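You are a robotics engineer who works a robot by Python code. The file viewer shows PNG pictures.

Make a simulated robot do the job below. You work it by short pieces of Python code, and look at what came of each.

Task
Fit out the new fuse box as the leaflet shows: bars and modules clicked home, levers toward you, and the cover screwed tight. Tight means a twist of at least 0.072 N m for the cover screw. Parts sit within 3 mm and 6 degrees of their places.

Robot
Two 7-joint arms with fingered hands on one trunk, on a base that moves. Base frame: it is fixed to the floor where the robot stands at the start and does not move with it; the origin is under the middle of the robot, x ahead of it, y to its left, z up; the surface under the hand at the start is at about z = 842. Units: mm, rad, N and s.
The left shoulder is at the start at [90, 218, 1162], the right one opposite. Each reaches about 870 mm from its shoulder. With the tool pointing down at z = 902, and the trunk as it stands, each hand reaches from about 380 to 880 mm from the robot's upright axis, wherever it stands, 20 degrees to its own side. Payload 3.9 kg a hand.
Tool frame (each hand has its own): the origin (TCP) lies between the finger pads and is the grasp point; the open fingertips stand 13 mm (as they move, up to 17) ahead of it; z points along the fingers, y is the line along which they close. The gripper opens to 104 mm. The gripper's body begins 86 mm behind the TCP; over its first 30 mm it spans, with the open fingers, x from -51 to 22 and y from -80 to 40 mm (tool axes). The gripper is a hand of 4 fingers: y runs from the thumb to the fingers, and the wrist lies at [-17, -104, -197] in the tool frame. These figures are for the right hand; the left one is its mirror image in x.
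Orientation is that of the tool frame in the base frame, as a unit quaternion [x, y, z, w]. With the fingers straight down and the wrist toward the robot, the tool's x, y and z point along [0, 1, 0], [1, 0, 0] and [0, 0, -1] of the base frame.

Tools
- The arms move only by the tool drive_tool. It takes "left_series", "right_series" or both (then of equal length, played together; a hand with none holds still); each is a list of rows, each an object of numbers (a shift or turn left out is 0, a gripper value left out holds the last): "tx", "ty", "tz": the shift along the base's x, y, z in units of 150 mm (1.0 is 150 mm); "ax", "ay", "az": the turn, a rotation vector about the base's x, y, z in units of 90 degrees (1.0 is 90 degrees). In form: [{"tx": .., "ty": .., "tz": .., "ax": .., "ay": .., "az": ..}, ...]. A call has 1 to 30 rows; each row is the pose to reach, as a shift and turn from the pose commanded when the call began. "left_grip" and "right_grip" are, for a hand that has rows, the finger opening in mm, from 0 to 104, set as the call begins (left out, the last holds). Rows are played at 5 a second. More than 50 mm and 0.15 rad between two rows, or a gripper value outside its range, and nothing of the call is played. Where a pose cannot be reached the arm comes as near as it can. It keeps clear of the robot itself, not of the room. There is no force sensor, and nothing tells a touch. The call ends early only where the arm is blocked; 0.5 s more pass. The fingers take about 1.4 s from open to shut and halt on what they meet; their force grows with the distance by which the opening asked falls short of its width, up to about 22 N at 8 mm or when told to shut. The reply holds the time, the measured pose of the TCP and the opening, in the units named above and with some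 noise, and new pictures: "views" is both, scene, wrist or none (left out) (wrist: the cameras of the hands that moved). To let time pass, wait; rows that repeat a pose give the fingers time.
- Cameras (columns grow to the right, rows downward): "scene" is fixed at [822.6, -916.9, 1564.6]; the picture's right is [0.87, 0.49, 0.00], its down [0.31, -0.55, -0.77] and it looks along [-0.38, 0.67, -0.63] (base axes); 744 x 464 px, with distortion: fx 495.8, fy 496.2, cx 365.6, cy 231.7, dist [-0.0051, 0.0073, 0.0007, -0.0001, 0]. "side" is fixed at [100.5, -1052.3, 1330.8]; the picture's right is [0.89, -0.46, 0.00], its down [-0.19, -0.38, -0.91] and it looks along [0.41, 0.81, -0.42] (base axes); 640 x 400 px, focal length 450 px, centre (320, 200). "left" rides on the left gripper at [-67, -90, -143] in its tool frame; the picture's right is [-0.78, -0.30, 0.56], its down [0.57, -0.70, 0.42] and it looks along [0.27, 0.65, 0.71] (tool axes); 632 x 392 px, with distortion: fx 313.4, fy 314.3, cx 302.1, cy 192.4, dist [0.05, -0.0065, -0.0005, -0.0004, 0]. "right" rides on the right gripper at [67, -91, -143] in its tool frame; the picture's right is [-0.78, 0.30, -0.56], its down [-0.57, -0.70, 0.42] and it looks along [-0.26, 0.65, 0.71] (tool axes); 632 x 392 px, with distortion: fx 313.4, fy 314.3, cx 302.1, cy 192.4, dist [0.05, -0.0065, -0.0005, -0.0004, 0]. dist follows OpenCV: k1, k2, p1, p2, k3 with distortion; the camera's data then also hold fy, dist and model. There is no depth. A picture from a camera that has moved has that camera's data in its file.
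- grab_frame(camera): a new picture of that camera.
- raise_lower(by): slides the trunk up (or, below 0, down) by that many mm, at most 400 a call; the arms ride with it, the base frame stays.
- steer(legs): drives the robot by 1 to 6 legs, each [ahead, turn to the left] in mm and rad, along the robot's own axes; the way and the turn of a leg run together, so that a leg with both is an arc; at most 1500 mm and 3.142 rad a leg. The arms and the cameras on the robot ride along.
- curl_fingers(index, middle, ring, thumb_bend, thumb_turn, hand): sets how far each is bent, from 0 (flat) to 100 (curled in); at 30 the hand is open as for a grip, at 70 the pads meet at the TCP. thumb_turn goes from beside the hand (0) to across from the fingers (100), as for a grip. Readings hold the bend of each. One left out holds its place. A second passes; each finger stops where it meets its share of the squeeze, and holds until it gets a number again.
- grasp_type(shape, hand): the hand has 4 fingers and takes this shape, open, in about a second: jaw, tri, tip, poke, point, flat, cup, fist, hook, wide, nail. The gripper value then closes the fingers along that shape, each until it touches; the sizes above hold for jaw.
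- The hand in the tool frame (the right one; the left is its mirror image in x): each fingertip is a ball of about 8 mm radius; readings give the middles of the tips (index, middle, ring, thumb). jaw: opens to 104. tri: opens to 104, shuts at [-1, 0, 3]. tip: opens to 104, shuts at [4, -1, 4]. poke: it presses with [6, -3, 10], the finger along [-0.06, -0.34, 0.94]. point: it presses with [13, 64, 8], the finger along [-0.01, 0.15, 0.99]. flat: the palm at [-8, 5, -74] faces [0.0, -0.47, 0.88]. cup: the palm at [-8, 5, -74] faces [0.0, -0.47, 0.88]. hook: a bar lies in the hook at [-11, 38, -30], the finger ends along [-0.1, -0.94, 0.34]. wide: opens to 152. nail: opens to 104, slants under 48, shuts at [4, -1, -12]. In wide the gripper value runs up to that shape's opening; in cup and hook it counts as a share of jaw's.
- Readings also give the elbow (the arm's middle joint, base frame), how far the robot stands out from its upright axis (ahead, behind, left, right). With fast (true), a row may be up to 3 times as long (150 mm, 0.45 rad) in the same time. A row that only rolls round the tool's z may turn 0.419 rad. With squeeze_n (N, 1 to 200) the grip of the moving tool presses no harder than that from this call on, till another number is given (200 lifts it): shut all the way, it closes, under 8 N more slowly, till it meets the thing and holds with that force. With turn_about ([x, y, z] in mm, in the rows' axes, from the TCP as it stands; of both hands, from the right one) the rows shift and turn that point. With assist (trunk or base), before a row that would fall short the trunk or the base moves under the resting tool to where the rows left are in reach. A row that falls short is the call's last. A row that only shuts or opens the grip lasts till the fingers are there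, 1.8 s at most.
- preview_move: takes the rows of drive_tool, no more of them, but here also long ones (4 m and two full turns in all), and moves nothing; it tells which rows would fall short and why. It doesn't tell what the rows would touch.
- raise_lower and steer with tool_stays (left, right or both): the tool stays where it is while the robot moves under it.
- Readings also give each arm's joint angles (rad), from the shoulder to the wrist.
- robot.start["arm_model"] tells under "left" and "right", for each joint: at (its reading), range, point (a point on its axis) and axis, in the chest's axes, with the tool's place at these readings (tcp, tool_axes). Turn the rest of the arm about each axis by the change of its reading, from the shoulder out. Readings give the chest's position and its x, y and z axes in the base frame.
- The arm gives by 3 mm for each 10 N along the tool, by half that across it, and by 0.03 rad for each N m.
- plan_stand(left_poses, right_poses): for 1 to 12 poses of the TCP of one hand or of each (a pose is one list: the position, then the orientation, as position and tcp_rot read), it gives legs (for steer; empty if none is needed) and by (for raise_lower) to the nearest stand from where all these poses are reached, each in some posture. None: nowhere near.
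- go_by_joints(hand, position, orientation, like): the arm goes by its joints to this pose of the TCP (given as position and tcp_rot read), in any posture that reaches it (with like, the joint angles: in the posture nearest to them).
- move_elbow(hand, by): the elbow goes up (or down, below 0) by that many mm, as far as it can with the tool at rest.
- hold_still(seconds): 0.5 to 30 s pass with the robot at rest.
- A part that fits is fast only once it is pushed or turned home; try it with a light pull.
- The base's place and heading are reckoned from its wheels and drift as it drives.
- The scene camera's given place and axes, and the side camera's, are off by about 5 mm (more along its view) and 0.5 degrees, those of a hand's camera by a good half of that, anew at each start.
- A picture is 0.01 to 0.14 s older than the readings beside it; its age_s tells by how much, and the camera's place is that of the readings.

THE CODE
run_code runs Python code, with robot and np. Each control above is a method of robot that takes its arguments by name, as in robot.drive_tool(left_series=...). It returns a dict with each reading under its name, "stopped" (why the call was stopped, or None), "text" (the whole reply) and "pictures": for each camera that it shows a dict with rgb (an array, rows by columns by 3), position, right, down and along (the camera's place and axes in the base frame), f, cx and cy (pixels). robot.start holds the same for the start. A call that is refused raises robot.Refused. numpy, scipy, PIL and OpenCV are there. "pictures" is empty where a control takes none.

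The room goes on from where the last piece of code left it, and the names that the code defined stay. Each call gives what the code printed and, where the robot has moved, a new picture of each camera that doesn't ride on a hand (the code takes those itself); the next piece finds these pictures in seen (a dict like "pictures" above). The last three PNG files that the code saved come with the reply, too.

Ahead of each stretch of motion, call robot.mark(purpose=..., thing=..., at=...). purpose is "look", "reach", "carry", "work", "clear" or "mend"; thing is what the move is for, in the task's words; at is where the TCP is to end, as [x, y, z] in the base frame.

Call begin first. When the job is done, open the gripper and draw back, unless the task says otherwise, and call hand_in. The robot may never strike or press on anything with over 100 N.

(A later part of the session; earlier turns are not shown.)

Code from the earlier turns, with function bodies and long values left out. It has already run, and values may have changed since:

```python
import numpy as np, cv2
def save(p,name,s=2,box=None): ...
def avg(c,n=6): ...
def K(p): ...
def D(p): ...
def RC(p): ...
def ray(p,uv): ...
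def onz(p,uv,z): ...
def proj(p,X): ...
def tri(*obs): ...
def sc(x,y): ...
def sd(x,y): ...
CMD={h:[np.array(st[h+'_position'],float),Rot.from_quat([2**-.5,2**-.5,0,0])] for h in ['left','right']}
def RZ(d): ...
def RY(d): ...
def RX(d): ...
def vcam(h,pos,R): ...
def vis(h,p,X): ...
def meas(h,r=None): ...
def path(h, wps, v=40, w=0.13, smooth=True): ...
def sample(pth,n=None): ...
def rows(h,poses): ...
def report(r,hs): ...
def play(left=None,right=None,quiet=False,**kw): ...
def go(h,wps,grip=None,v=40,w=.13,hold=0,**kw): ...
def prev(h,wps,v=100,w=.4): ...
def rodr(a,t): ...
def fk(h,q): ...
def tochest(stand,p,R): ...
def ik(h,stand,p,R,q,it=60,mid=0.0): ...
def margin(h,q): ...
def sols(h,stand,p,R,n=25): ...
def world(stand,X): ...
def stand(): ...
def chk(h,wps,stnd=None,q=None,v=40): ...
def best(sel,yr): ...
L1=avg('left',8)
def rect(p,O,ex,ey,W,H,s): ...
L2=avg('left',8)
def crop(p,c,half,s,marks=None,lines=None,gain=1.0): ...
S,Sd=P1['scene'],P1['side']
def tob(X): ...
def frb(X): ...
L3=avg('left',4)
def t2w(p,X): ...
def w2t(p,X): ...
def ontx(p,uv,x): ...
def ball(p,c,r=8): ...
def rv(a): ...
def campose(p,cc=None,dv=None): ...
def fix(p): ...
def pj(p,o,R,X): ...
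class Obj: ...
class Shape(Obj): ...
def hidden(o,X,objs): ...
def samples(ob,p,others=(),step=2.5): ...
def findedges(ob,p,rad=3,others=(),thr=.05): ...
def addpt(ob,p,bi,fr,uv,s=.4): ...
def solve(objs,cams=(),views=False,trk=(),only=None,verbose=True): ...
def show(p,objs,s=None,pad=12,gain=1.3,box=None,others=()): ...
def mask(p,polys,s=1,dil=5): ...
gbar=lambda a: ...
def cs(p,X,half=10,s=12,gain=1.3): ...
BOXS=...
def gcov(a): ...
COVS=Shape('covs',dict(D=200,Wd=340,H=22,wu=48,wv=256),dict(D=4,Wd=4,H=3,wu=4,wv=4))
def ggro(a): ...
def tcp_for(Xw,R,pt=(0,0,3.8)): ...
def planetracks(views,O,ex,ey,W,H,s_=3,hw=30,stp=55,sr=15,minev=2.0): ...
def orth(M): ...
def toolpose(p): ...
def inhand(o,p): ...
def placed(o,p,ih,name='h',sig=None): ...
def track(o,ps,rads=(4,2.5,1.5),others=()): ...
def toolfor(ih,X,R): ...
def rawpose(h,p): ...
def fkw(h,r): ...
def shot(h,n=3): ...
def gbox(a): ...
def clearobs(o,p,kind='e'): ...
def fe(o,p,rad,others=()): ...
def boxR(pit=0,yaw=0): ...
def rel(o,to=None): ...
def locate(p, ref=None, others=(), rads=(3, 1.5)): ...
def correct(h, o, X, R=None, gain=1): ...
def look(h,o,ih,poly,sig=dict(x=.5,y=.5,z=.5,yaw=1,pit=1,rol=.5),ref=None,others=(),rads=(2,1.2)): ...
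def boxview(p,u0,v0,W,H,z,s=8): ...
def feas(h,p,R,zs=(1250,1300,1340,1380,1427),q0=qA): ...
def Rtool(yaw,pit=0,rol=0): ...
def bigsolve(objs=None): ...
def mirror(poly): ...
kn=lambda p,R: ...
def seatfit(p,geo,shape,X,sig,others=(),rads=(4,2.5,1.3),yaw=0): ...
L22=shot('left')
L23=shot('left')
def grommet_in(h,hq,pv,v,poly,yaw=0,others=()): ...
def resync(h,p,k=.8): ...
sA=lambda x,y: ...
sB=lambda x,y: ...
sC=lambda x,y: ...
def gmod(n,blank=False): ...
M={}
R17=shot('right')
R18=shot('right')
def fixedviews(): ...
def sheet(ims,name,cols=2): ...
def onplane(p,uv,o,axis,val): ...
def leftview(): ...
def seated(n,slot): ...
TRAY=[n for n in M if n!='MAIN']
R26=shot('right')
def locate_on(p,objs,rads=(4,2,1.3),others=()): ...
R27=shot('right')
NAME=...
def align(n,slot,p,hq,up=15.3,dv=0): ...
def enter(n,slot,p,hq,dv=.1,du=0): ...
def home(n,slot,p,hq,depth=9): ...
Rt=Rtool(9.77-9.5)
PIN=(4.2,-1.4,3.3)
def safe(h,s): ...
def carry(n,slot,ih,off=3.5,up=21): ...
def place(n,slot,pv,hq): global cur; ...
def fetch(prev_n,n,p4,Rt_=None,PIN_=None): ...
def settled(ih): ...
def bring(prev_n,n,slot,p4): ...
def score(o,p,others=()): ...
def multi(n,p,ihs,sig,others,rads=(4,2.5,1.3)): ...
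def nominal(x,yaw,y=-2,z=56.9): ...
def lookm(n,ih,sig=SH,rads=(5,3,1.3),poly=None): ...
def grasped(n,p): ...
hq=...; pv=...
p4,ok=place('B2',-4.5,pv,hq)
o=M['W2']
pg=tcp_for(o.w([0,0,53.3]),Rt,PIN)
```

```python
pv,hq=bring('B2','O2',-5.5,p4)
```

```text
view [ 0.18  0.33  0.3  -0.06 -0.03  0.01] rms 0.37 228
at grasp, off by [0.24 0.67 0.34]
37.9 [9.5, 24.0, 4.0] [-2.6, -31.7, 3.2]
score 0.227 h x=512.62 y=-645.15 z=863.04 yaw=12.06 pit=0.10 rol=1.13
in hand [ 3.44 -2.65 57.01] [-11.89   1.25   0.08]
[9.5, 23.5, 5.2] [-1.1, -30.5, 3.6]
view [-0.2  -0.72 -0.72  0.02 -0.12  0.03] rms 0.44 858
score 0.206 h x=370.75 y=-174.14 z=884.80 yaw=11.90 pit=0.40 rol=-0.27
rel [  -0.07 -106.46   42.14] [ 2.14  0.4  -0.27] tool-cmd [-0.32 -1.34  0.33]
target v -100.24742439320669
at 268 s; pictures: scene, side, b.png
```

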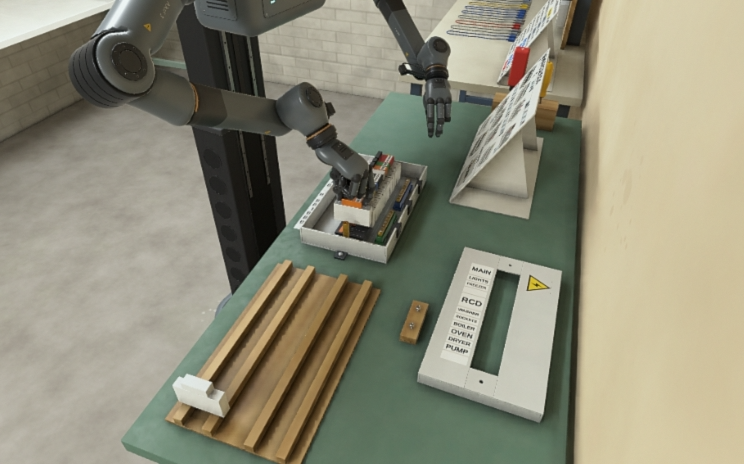

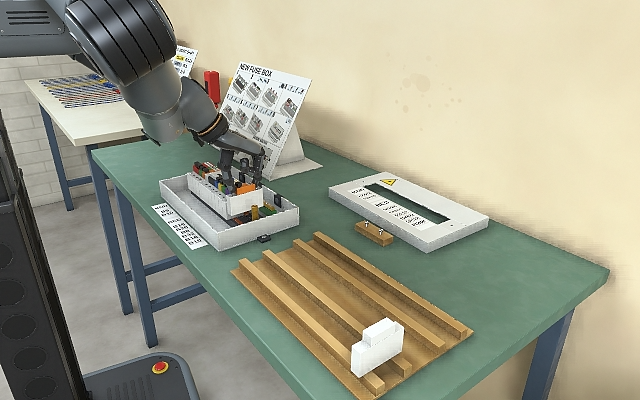

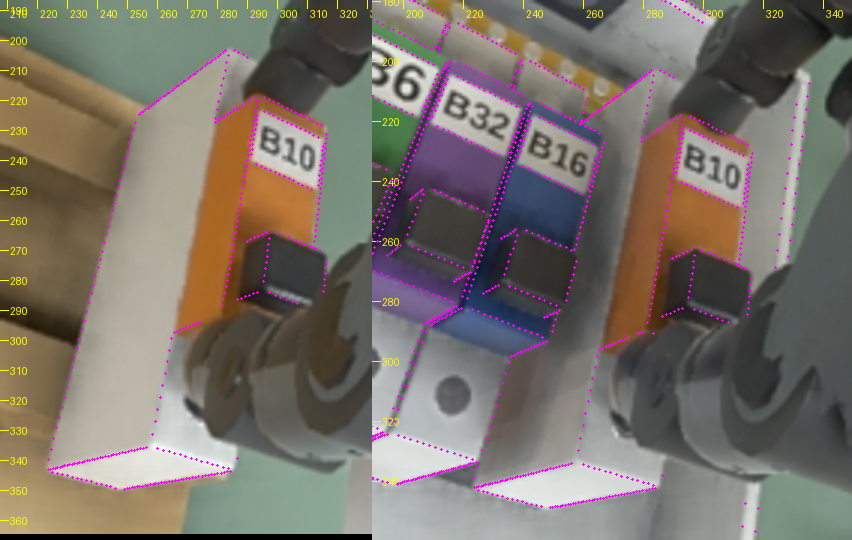

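```python
p4,ok=place('O2',-5.5,pv,hq)
print(ok,p4)
```

```text
view [-0.26  0.12 -0.7   0.12 -0.1   0.07] rms 0.45 813
score 0.200 h x=370.01 y=-168.41 z=878.24 yaw=8.41 pit=0.03 rol=-0.25
rel [   0.17 -100.69   35.58] [-1.36  0.03 -0.25] tool-cmd [ 0.18 -0.81 -0.64]
view [-0.7  -0.31 -1.05  0.02 -0.16 -0.05] rms 0.45 838
score 0.214 h x=370.20 y=-167.39 z=873.71 yaw=9.53 pit=-0.22 rol=-0.53
rel [  0.53 -99.71  31.05] [-0.23 -0.22 -0.53] tool-cmd [0.29 0.51 0.53]
press [0.75 1.42 9.1 ] [8.8, 23.9, 4.1] [0.3, -30.4, 2.8]
pull [-0.55  2.02 -2.2 ]
view [ 0.48  0.23 -0.65  0.06 -0.13  0.04] rms 0.46 869
score 0.243 h x=369.46 y=-167.67 z=864.14 yaw=10.35 pit=0.02 rol=0.51
rel [ -0.25 -99.87  21.48] [0.58 0.02 0.51] tool-cmd [ 0.2   1.15 -2.17]
HOME -100.24742439320669
True [ 371.25 -171.92  920.8 ]
at 273 s; pictures: scene, side, a.png
```

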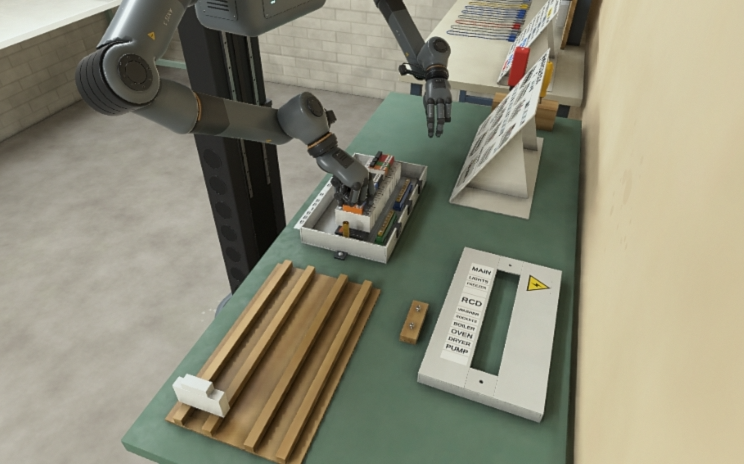

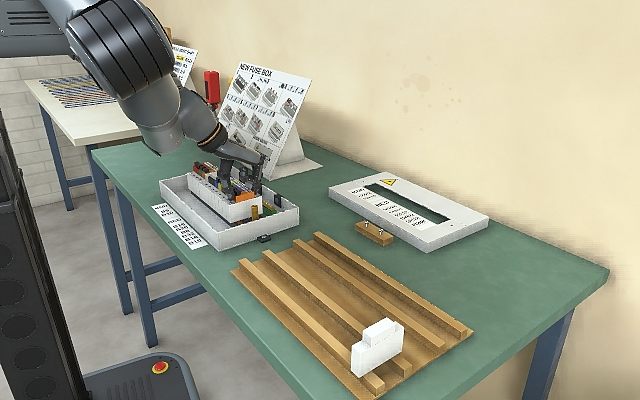

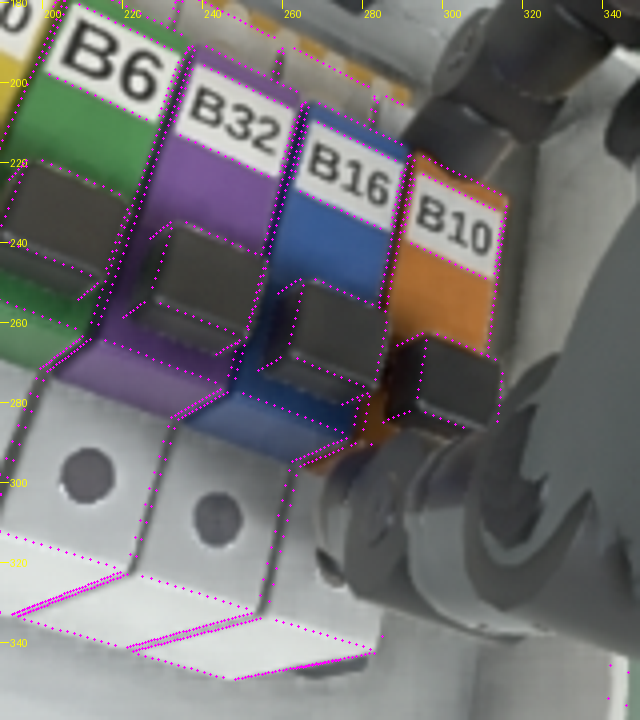

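```python
pv,hq=bring('O2','W2',-6.5,p4)
```

```text
view [0.04 0.43 0.12 0.03 0.   0.01] rms 0.31 178
at grasp, off by [0.39 1.61 0.22]
36.4 [9.2, 24.2, 4.5] [-2.9, -29.4, 2.9]
score 0.219 h x=391.46 y=-668.72 z=863.18 yaw=13.78 pit=0.12 rol=-0.72
in hand [ 1.98 -1.3  56.76] [-13.63  -0.8   -0.  ]
[9.2, 24.2, 4.5] [-0.6, -29.9, 2.9]
view [-0.56 -0.37 -0.47 -0.12 -0.03 -0.06] rms 0.41 859
score 0.190 h x=373.13 y=-188.04 z=885.65 yaw=9.64 pit=0.99 rol=3.18
rel [  -0.08 -120.57   42.99] [-0.13  0.99  3.18] tool-cmd [-0.17  0.38  0.51]
target v -118.47422882833519
at 284 s; pictures: scene, side, b.png
```

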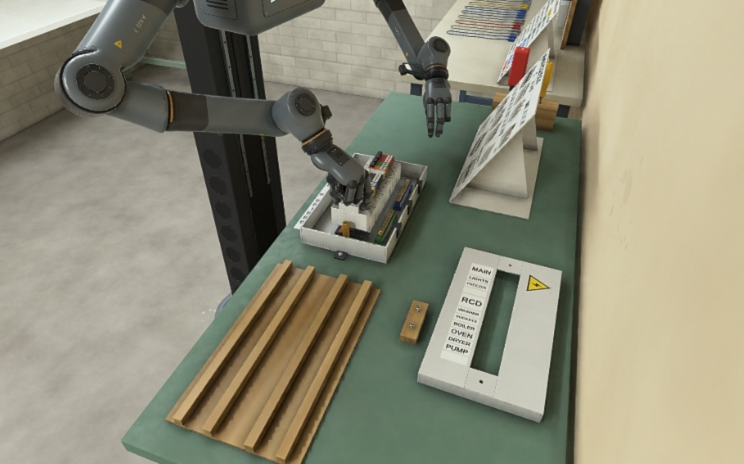

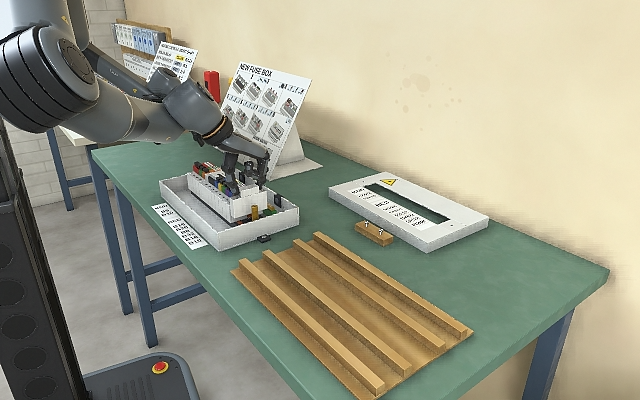

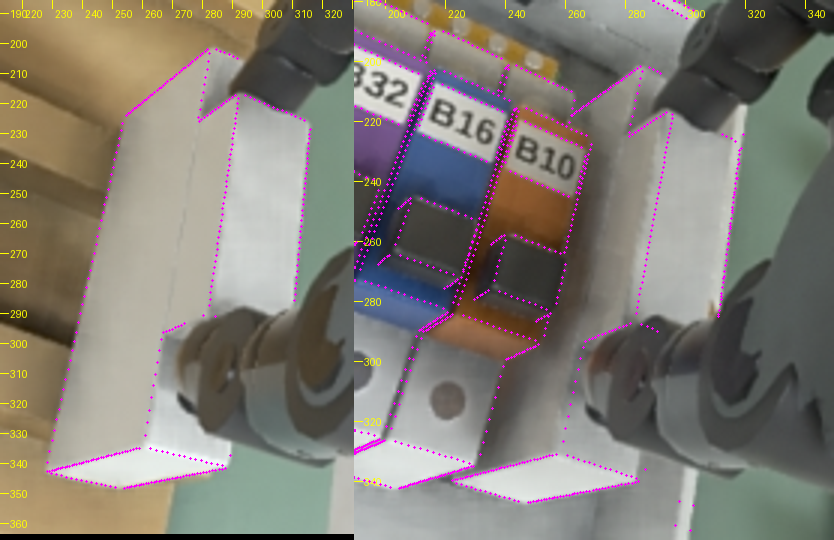

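```python
p4,ok=place('W2',-6.5,pv,hq)
print(ok,p4)
```

```text
view [-0.33  0.44 -0.23  0.04 -0.04 -0.05] rms 0.45 859
score 0.214 h x=373.11 y=-187.33 z=878.46 yaw=9.54 pit=-0.59 rol=-2.89
rel [   0.01 -119.86   35.8 ] [-0.23 -0.59 -2.89] tool-cmd [-0.34  0.16  0.29]
view [-0.75 -0.52 -0.44 -0.07  0.05 -0.05] rms 0.42 855
score 0.223 h x=372.71 y=-186.56 z=877.74 yaw=9.43 pit=0.04 rol=-0.09
rel [  -0.25 -119.03   35.08] [-0.33  0.04 -0.09] tool-cmd [-0.34 -0.17 -1.19]
view [-0.1  -0.81 -0.4  -0.12 -0.06 -0.  ] rms 0.41 874
score 0.225 h x=373.22 y=-185.37 z=874.28 yaw=9.94 pit=0.13 rol=0.58
rel [   0.46 -117.95   31.62] [0.17 0.13 0.58] tool-cmd [ 0.8  -0.03  0.88]
press [3.24 1.89 8.5 ] [9.2, 24.2, 4.5] [-0.6, -29.9, 2.9]
pull [ 2.54 -0.51 -0.7 ]
view [ 0.67  0.5  -0.02  0.05 -0.03 -0.05] rms 0.45 911
score 0.256 h x=372.56 y=-186.06 z=863.45 yaw=10.17 pit=0.27 rol=0.53
rel [  -0.31 -118.51   20.79] [0.4  0.27 0.53] tool-cmd [ 0.64 -0.46 -1.95]
HOME -118.47422882833519
True [ 373.16 -189.49  920.3 ]
at 290 s; pictures: scene, side, a.png
```

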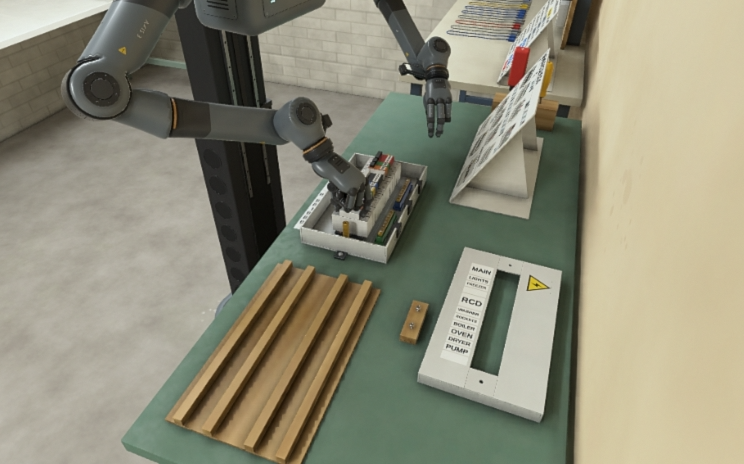

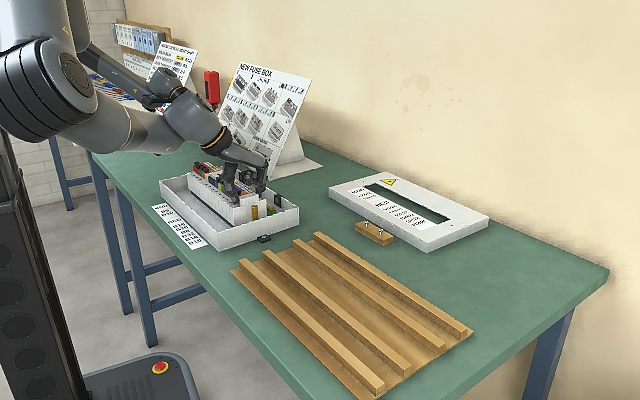

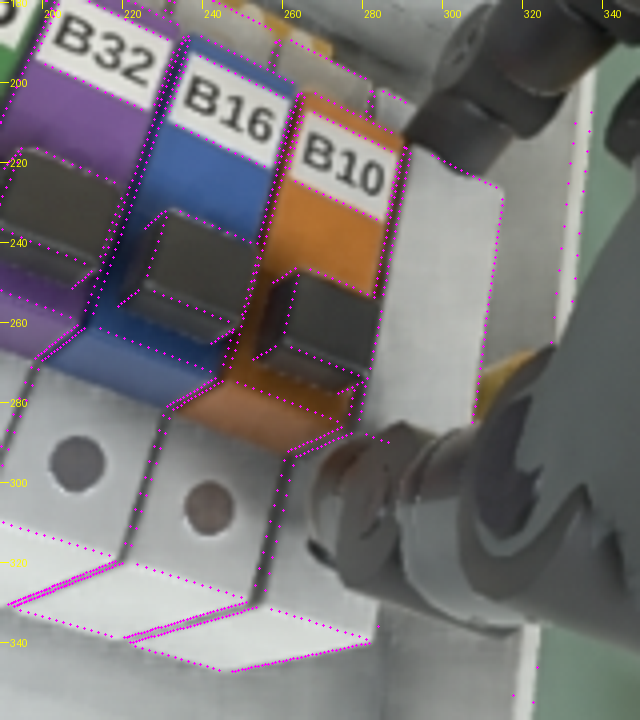

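```python
print(COVS.par,COVS.sig); print(BOXS.par)
Sn,Dn=fixedviews()
Xs=np.array([580,-370,865.]);Xc=np.array([734,-268,865.])
for k in ['Rp0','Rp1','R1','R2','R3','R4','R5','R6','R7','R8','R9','R10','R11','R12','R13','R14','R15','R16','R17','R18','R19','R20','R21','R22','R23','R24','R25','R26','R27','R28','R29','R30','R31']:
    q=globals()[k];f=fix(q) if 'hand' in q else q
    d=(Xs-f['position'])@f['along']
    print(k,f['position'].round(),proj(f,Xs)[0].round(),round(np.linalg.norm(Xs-f['position'])),proj(f,Xc)[0].round())
sheet([crop(Sn,(490,335),(85,95),5),crop(Dn,(408,212),(90,50),5)],'a.png')
```

```text
{'D': 200.31137945282345, 'Wd': 339.97110744781884, 'H': 24.877850440578886, 'wu': 46.540035565465026, 'wv': 255.1317743384038} {'D': 4, 'Wd': 4, 'H': 3, 'wu': 4, 'wv': 4}
{'D': 199.56151889339446, 'Wd': 339.566546835515, 'Hh': 43.66100140791238, 't': 3.971479947832065, 'f': 3.2384763320659267, 'nv': 89.8853050082032, 'nw': 20.78165572523641, 'nd': 22.561165486368257, 'ru': 33.42053098089627, 'rv': 128.08389992064508, 'rh': 20.831235961218404, 'hu': 65.89650414268105, 'hv': 67.96213279294025, 'hg': 15.35711238336591, 'hL': 101.24914680828616, 'hk': 2.8327540975544845, 'ha': 20.439862777053357, 'hh': 9.50388252077815, 'su': 0.05507816953522592, 'sl': 13.113140796530153, 'sw': 4.992904862308043, 'pv': 18.22680443512849, 'o0': -25.798572352687945, 'o1': -18.11642505231332, 'ov': 127.87105121301764}
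Rp0 [ 315. -317. 1209.] [248. 186.] 437 [235.  83.]
Rp1 [ 315. -317. 1488.] [186. 248.] 679 [183. 167.]
R1 [ 487. -164. 1144.] [314. 571.] 359 [310. 310.]
R2 [ 578.   -3. 1018.] [-22869. -62579.] 398 [569. 645.]
R3 [579.  -5. 978.] [ -583049. -1263084.] 382 [656. 659.]
R4 [ 278.  -79. 1000.] [471. 338.] 440 [398. 216.]
R5 [279. -83. 973.] [500. 325.] 430 [417. 202.]
R6 [280. -81. 968.] [507. 326.] 429 [421. 201.]
R7 [ 300.  -73. 1018.] [494. 319.] 436 [429. 187.]
R8 [ 300.  -74. 1004.] [505. 318.] 431 [435. 185.]
R9 [ 632.   29. 1036.] [1022. 2137.] 437 [-6040. -9698.]
R10 [636.  36. 996.] [  20. -438.] 430 [-258026. -338044.]
R11 [636.  36. 995.] [  14. -449.] 430 [-281858. -367592.]
R12 [ 342. -147. 1050.] [576. 379.] 375 [474. 209.]
R13 [ 348. -146. 1045.] [592. 383.] 370 [484. 206.]
R14 [ 347. -146. 1048.] [593. 358.] 372 [478. 193.]
R15 [ 347. -148. 1041.] [600. 355.] 367 [481. 189.]
R16 [ 352. -147. 1022.] [626. 345.] 356 [496. 174.]
R17 [ 371. -349. 1100.] [275. 184.] 315 [275.  60.]
R18 [ 371. -348. 1065.] [294. 168.] 290 [289.  39.]
R19 [ 234.   92. 1093.] [541. 338.] 620 [495. 221.]
R20 [ 232.   90. 1080.] [551. 336.] 615 [502. 217.]
R21 [ 233.   92. 1072.] [556. 341.] 614 [506. 220.]
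R22 [ 231.   92. 1065.] [561. 340.] 612 [509. 219.]
R23 [ 232.   91. 1062.] [563. 340.] 611 [510. 219.]
R24 [ 232.   91. 1064.] [562. 339.] 611 [510. 218.]
R25 [ 231.   91. 1064.] [560. 340.] 612 [508. 219.]
R26 [ 260. -433. 1098.] [268.  82.] 401 [269.  -8.]
R27 [ 269. -421. 1064.] [253.  43.] 372 [238. -62.]
R28 [ 250.   79. 1084.] [506. 261.] 598 [457. 159.]
R29 [ 246.   77. 1078.] [511. 273.] 598 [463. 169.]
R30 [ 246.   79. 1073.] [515. 273.] 597 [466. 168.]
R31 [ 247.   77. 1064.] [526. 275.] 592 [476. 167.]
at 290 s; pictures: a.png
```

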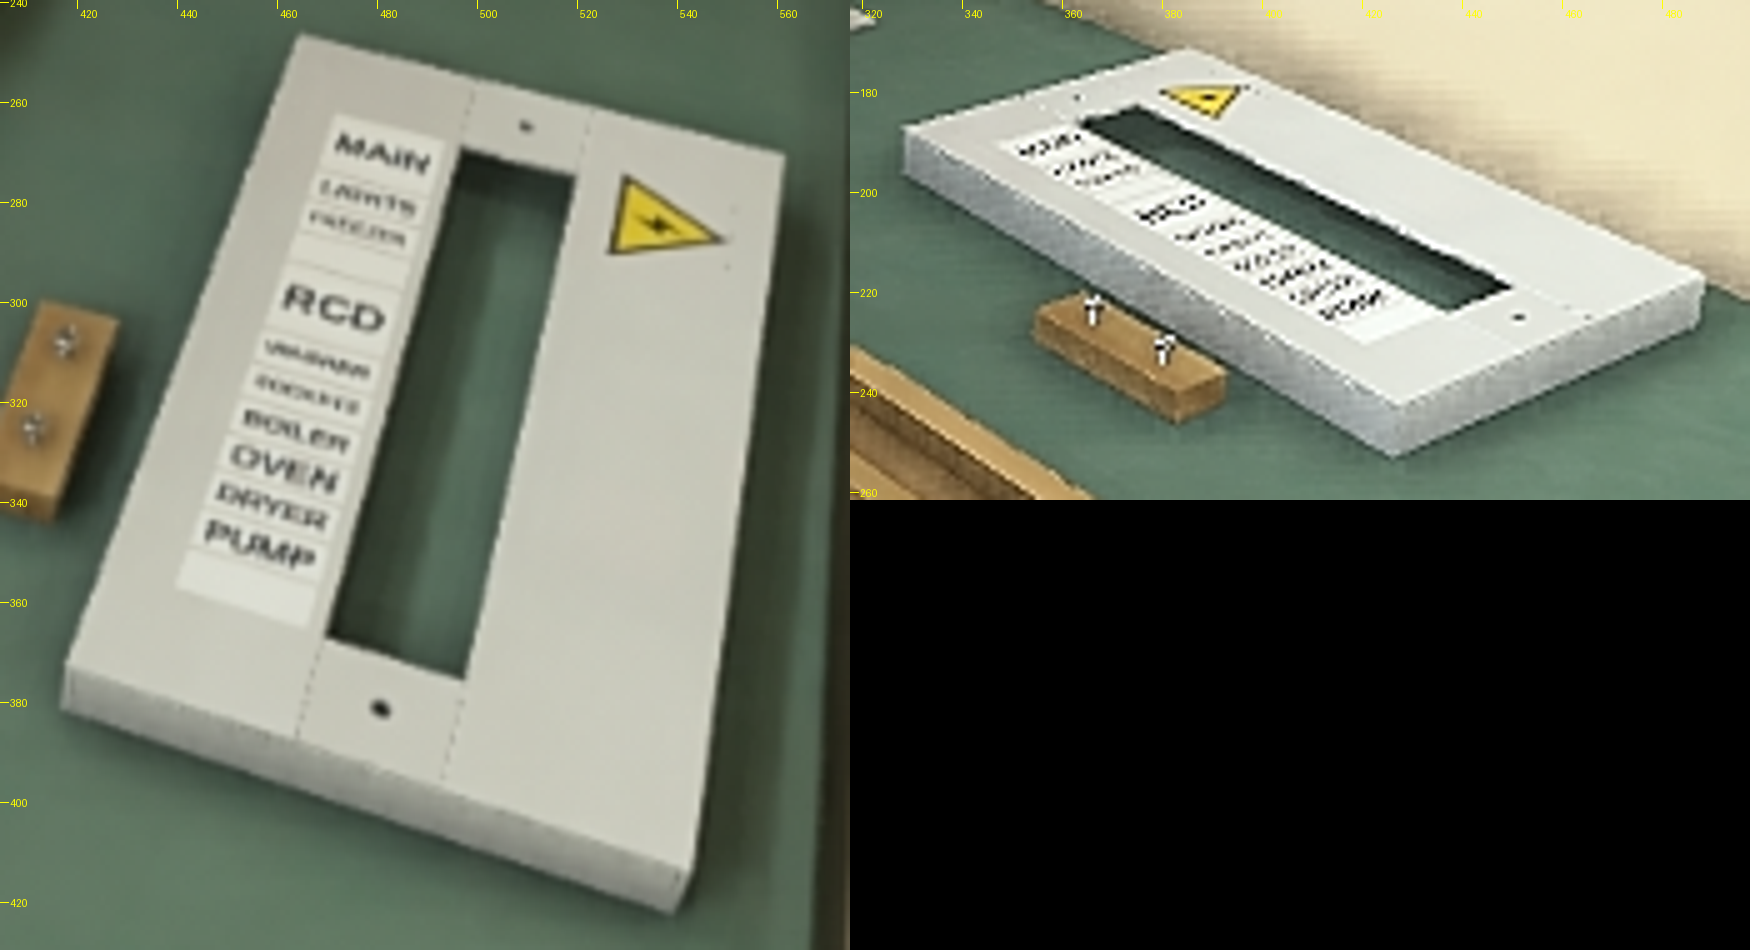

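```python
sheet([crop(R17,(275,184),(70,45),7),crop(R18,(294,168),(70,45),7),crop(R26,(268,82),(60,40),7),crop(R27,(253,43),(60,40),7)],'a.png')
Xd=np.array([520,560,980.])
for k in ['Lp','L1','L2','L3','L4','L5','L6','L7','L8','L9','L10','L11','L12','L13','L14','L15','L16','L17','L18','L19','L20','L21','L22','L23','L24','L25','LP','Lx']:
    q=globals()[k];f=fix(q) if 'hand' in q else q
    print(k,f['position'].round(),proj(f,Xd)[0].round(),round(np.linalg.norm(Xd-f['position'])),round((Xd-f['position'])@f['along']))
save(L22,'b.png',3);save(L3,'c.png',3)
```

```text
Lp [ 524.  -17. 1341.] [103. 586.] 680 411
L1 [ 324.  165. 1156.] [ 91. 301.] 474 381
L2 [ 281.  388. 1137.] [233. 230.] 334 324
L3 [ 281.  261. 1081.] [ 45. 239.] 396 308
L4 [264. 250. 989.] [-46. 231.] 402 275
L5 [264. 251. 989.] [-46. 230.] 402 275
L6 [ 298.  -82. 1038.] [-61. 321.] 682 444
L7 [ 293.  -75. 1003.] [-138.  343.] 674 395
L8 [ 292.  -72. 1003.] [-146.  349.] 672 389
L9 [275. -76. 983.] [-99. 341.] 681 419
L10 [278. -82. 981.] [-76. 320.] 686 439
L11 [279. -82. 975.] [-78. 315.] 686 438
L12 [ 297.  -82. 1022.] [-79. 312.] 681 435
L13 [ 294.  -82. 1009.] [-88. 305.] 682 432
L14 [ 297.  -82. 1023.] [-79. 312.] 681 436
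L15 [ 299.  280. 1079.] [-5060. 54458.] 370 -46
L16 [ 299.  281. 1008.] [ 460. -531.] 358 -100
L17 [ 298.  281. 1009.] [ 456. -519.] 358 -99
L18 [ 367. -133. 1062.] [-184.  412.] 715 384
L19 [ 359. -126. 1054.] [-223.  439.] 709 360
L20 [ 360. -125. 1046.] [-236.  439.] 707 354
L21 [ 358. -126. 1027.] [-270.  441.] 706 341
L22 [ 269.  473. 1051.] [126. 112.] 275 235
L23 [ 270.  470. 1009.] [62. 69.] 267 205
L24 [ 357.  -53. 1058.] [-113.  329.] 639 388
L25 [ 352.  -54. 1024.] [-145.  319.] 638 374
LP [ 257.  294. 1035.] [ 24570. -28722.] 378 50
Lx [ 257.  294. 1035.] [ 24570. -28722.] 378 50
at 290 s; pictures: a.png, b.png, c.png
```

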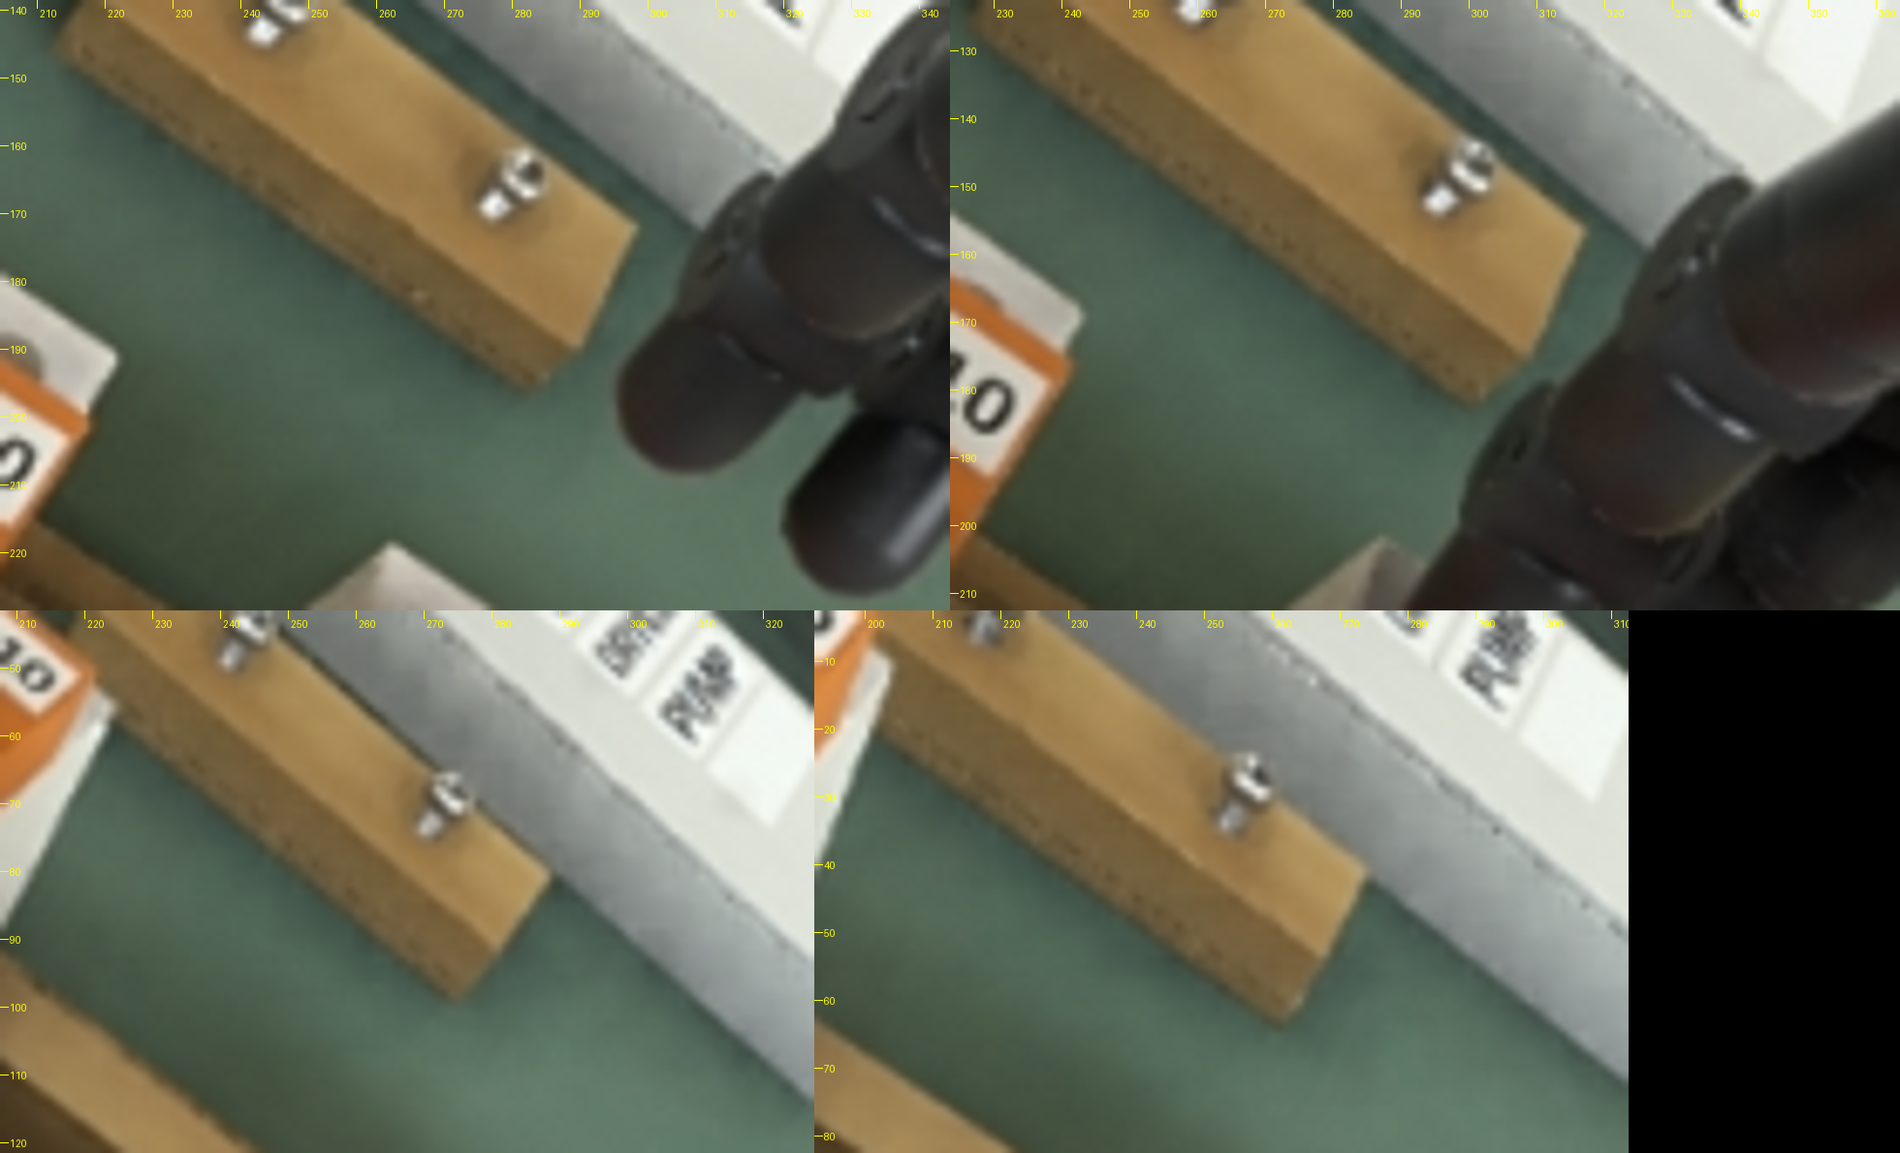

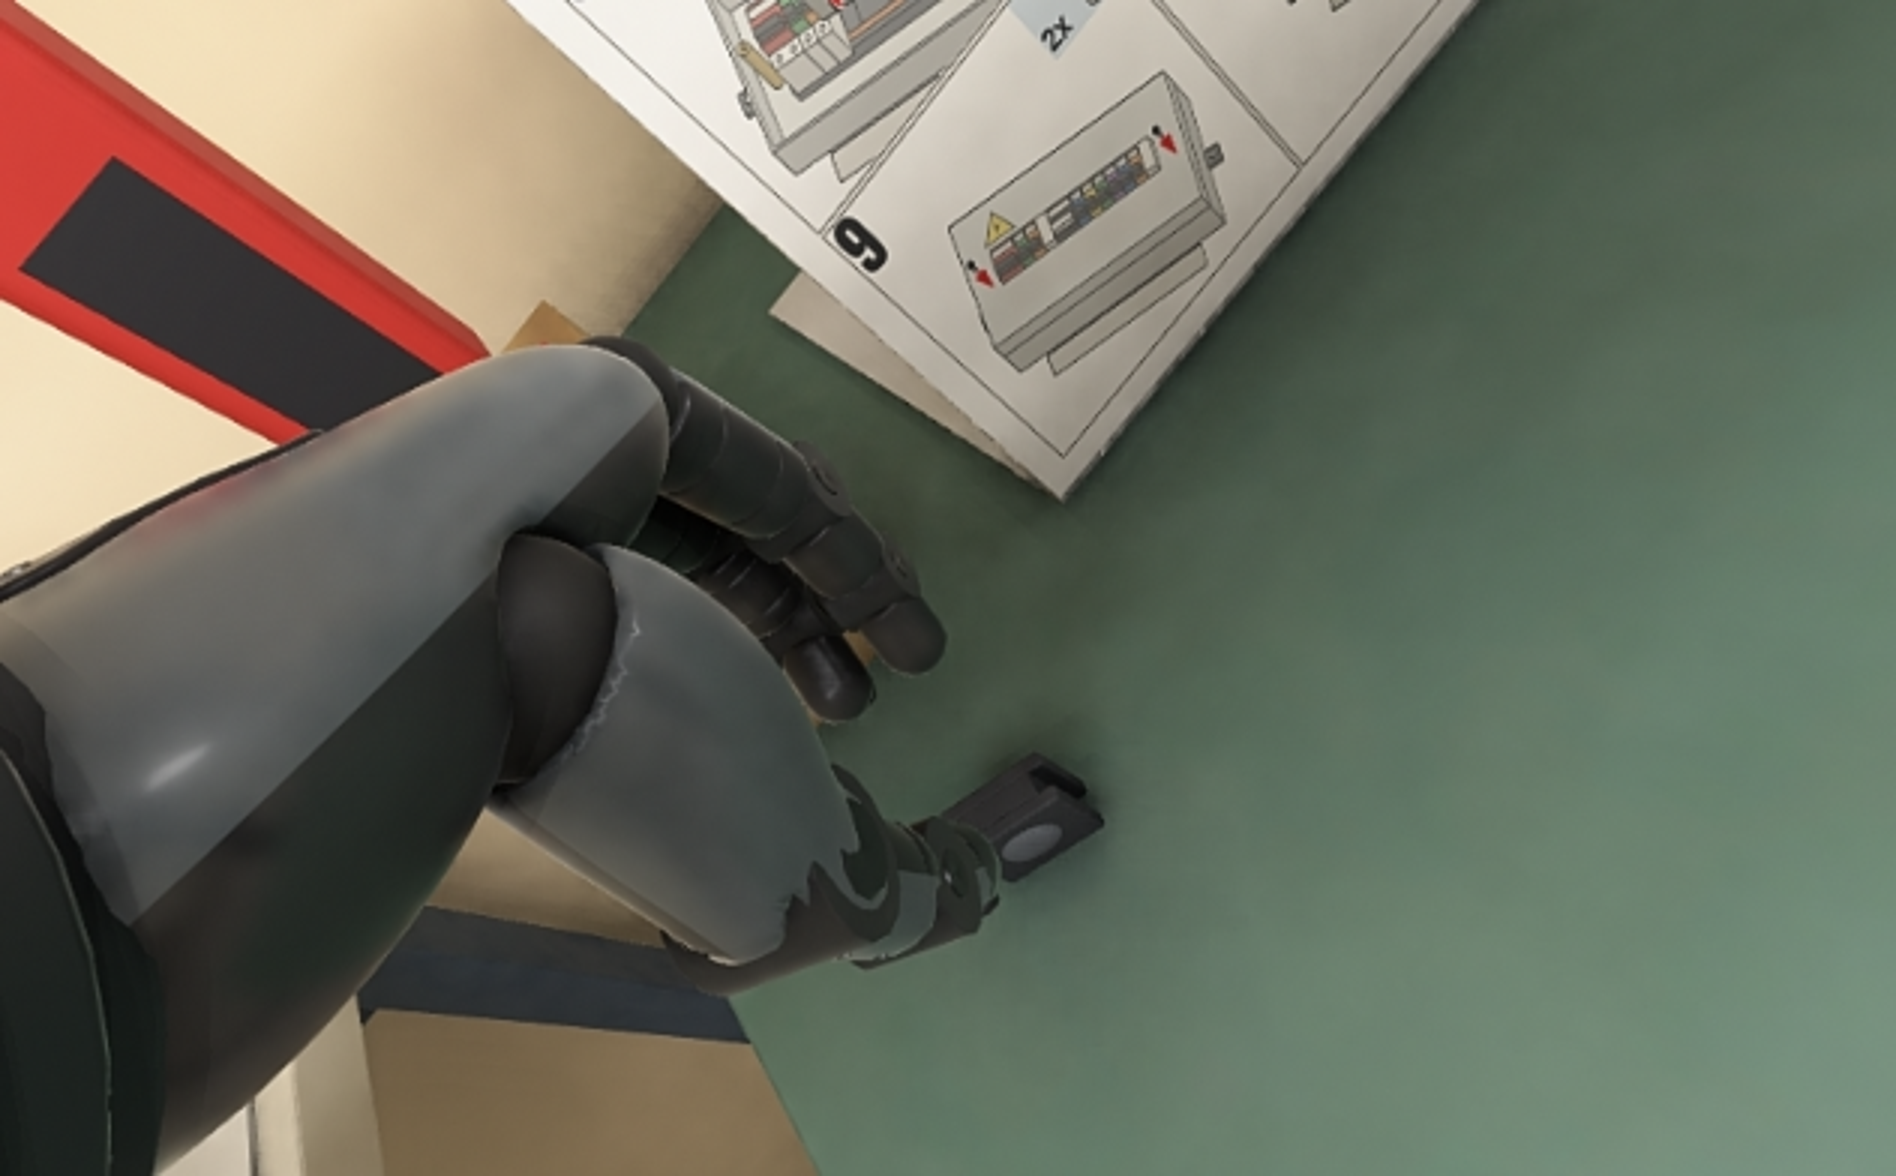

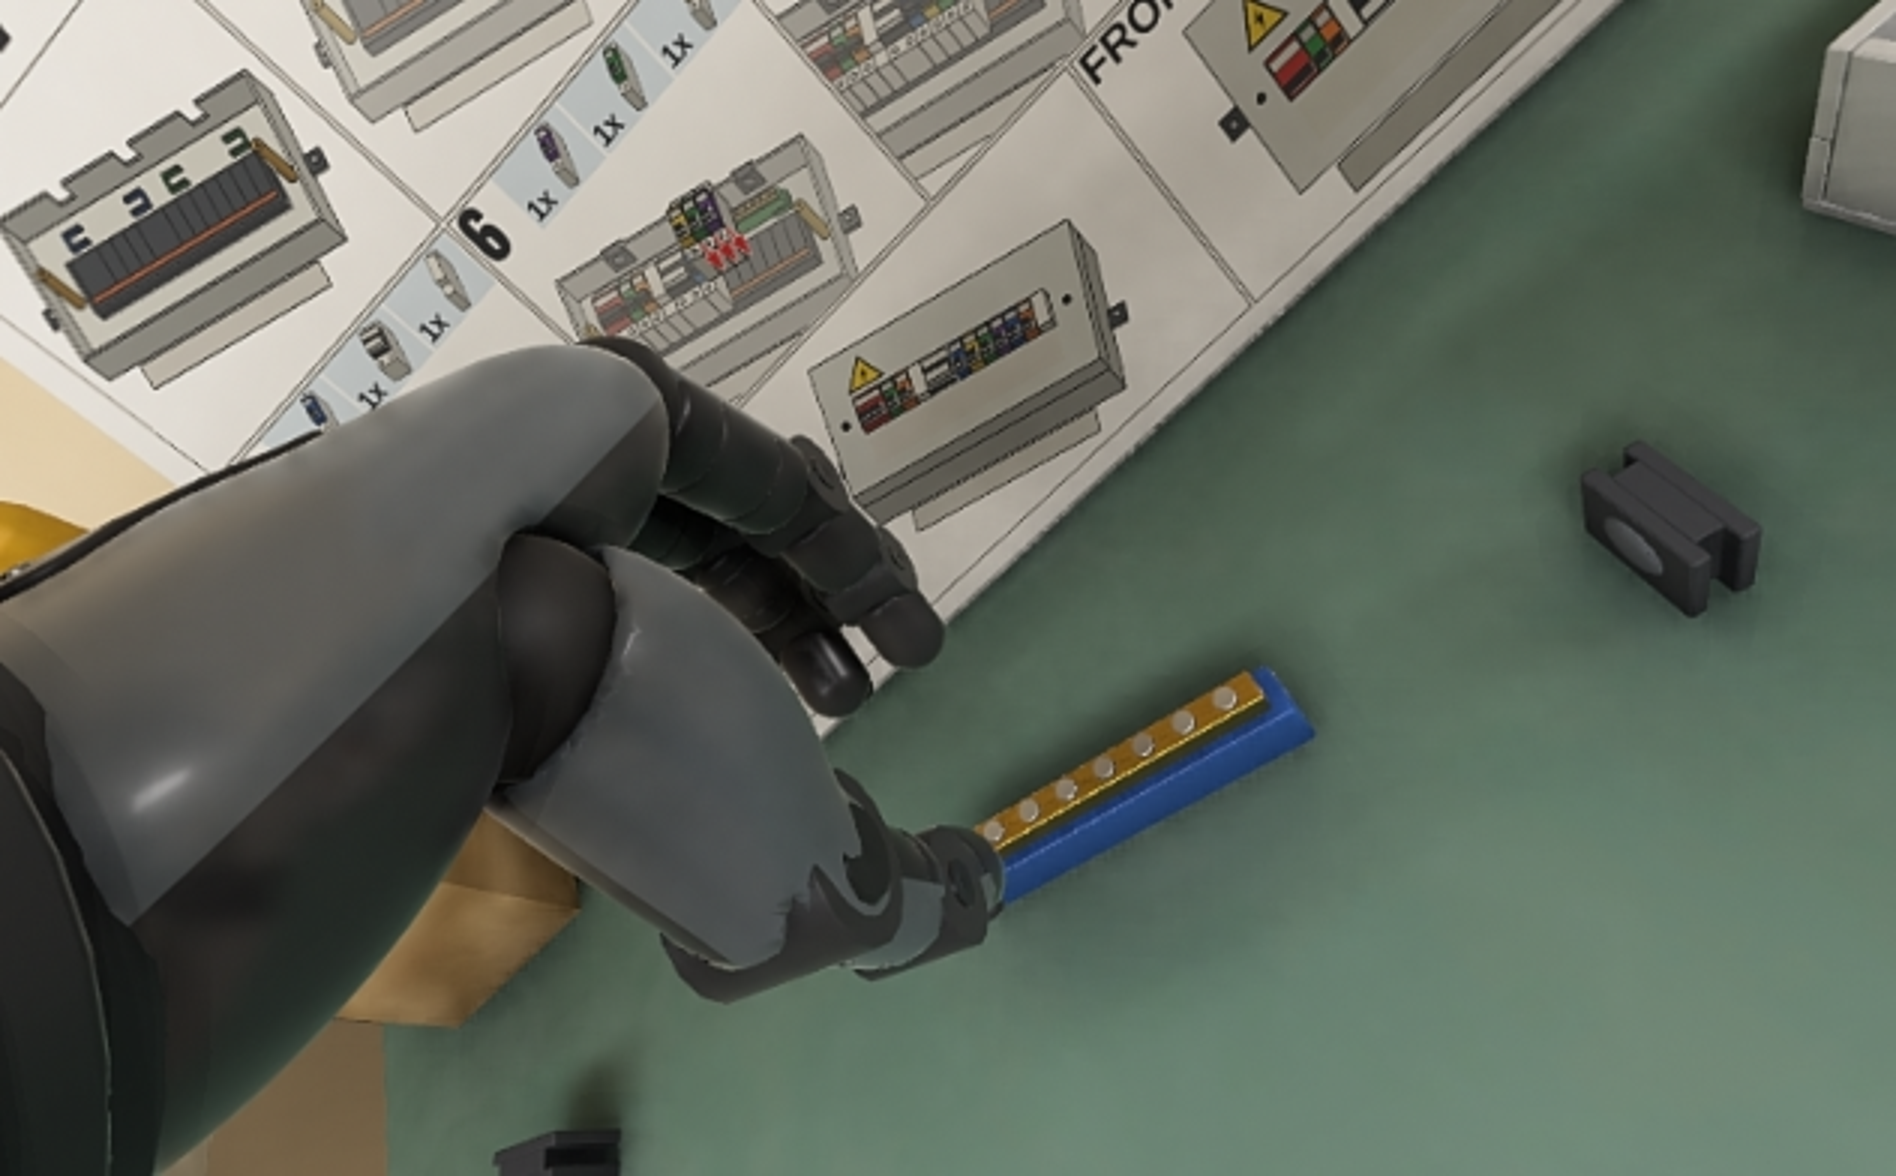

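```python
sheet([crop(S,(530,85),(45,55),8),crop(Sd,(218,105),(40,50),9)],'a.png')
sheet([crop(L2,(200,200),(200,190),3),crop(L23,(120,100),(120,100),3)],'b.png')
save(L1,'c.png',2)
```

```text
at 290 s; pictures: a.png, b.png, c.png
```

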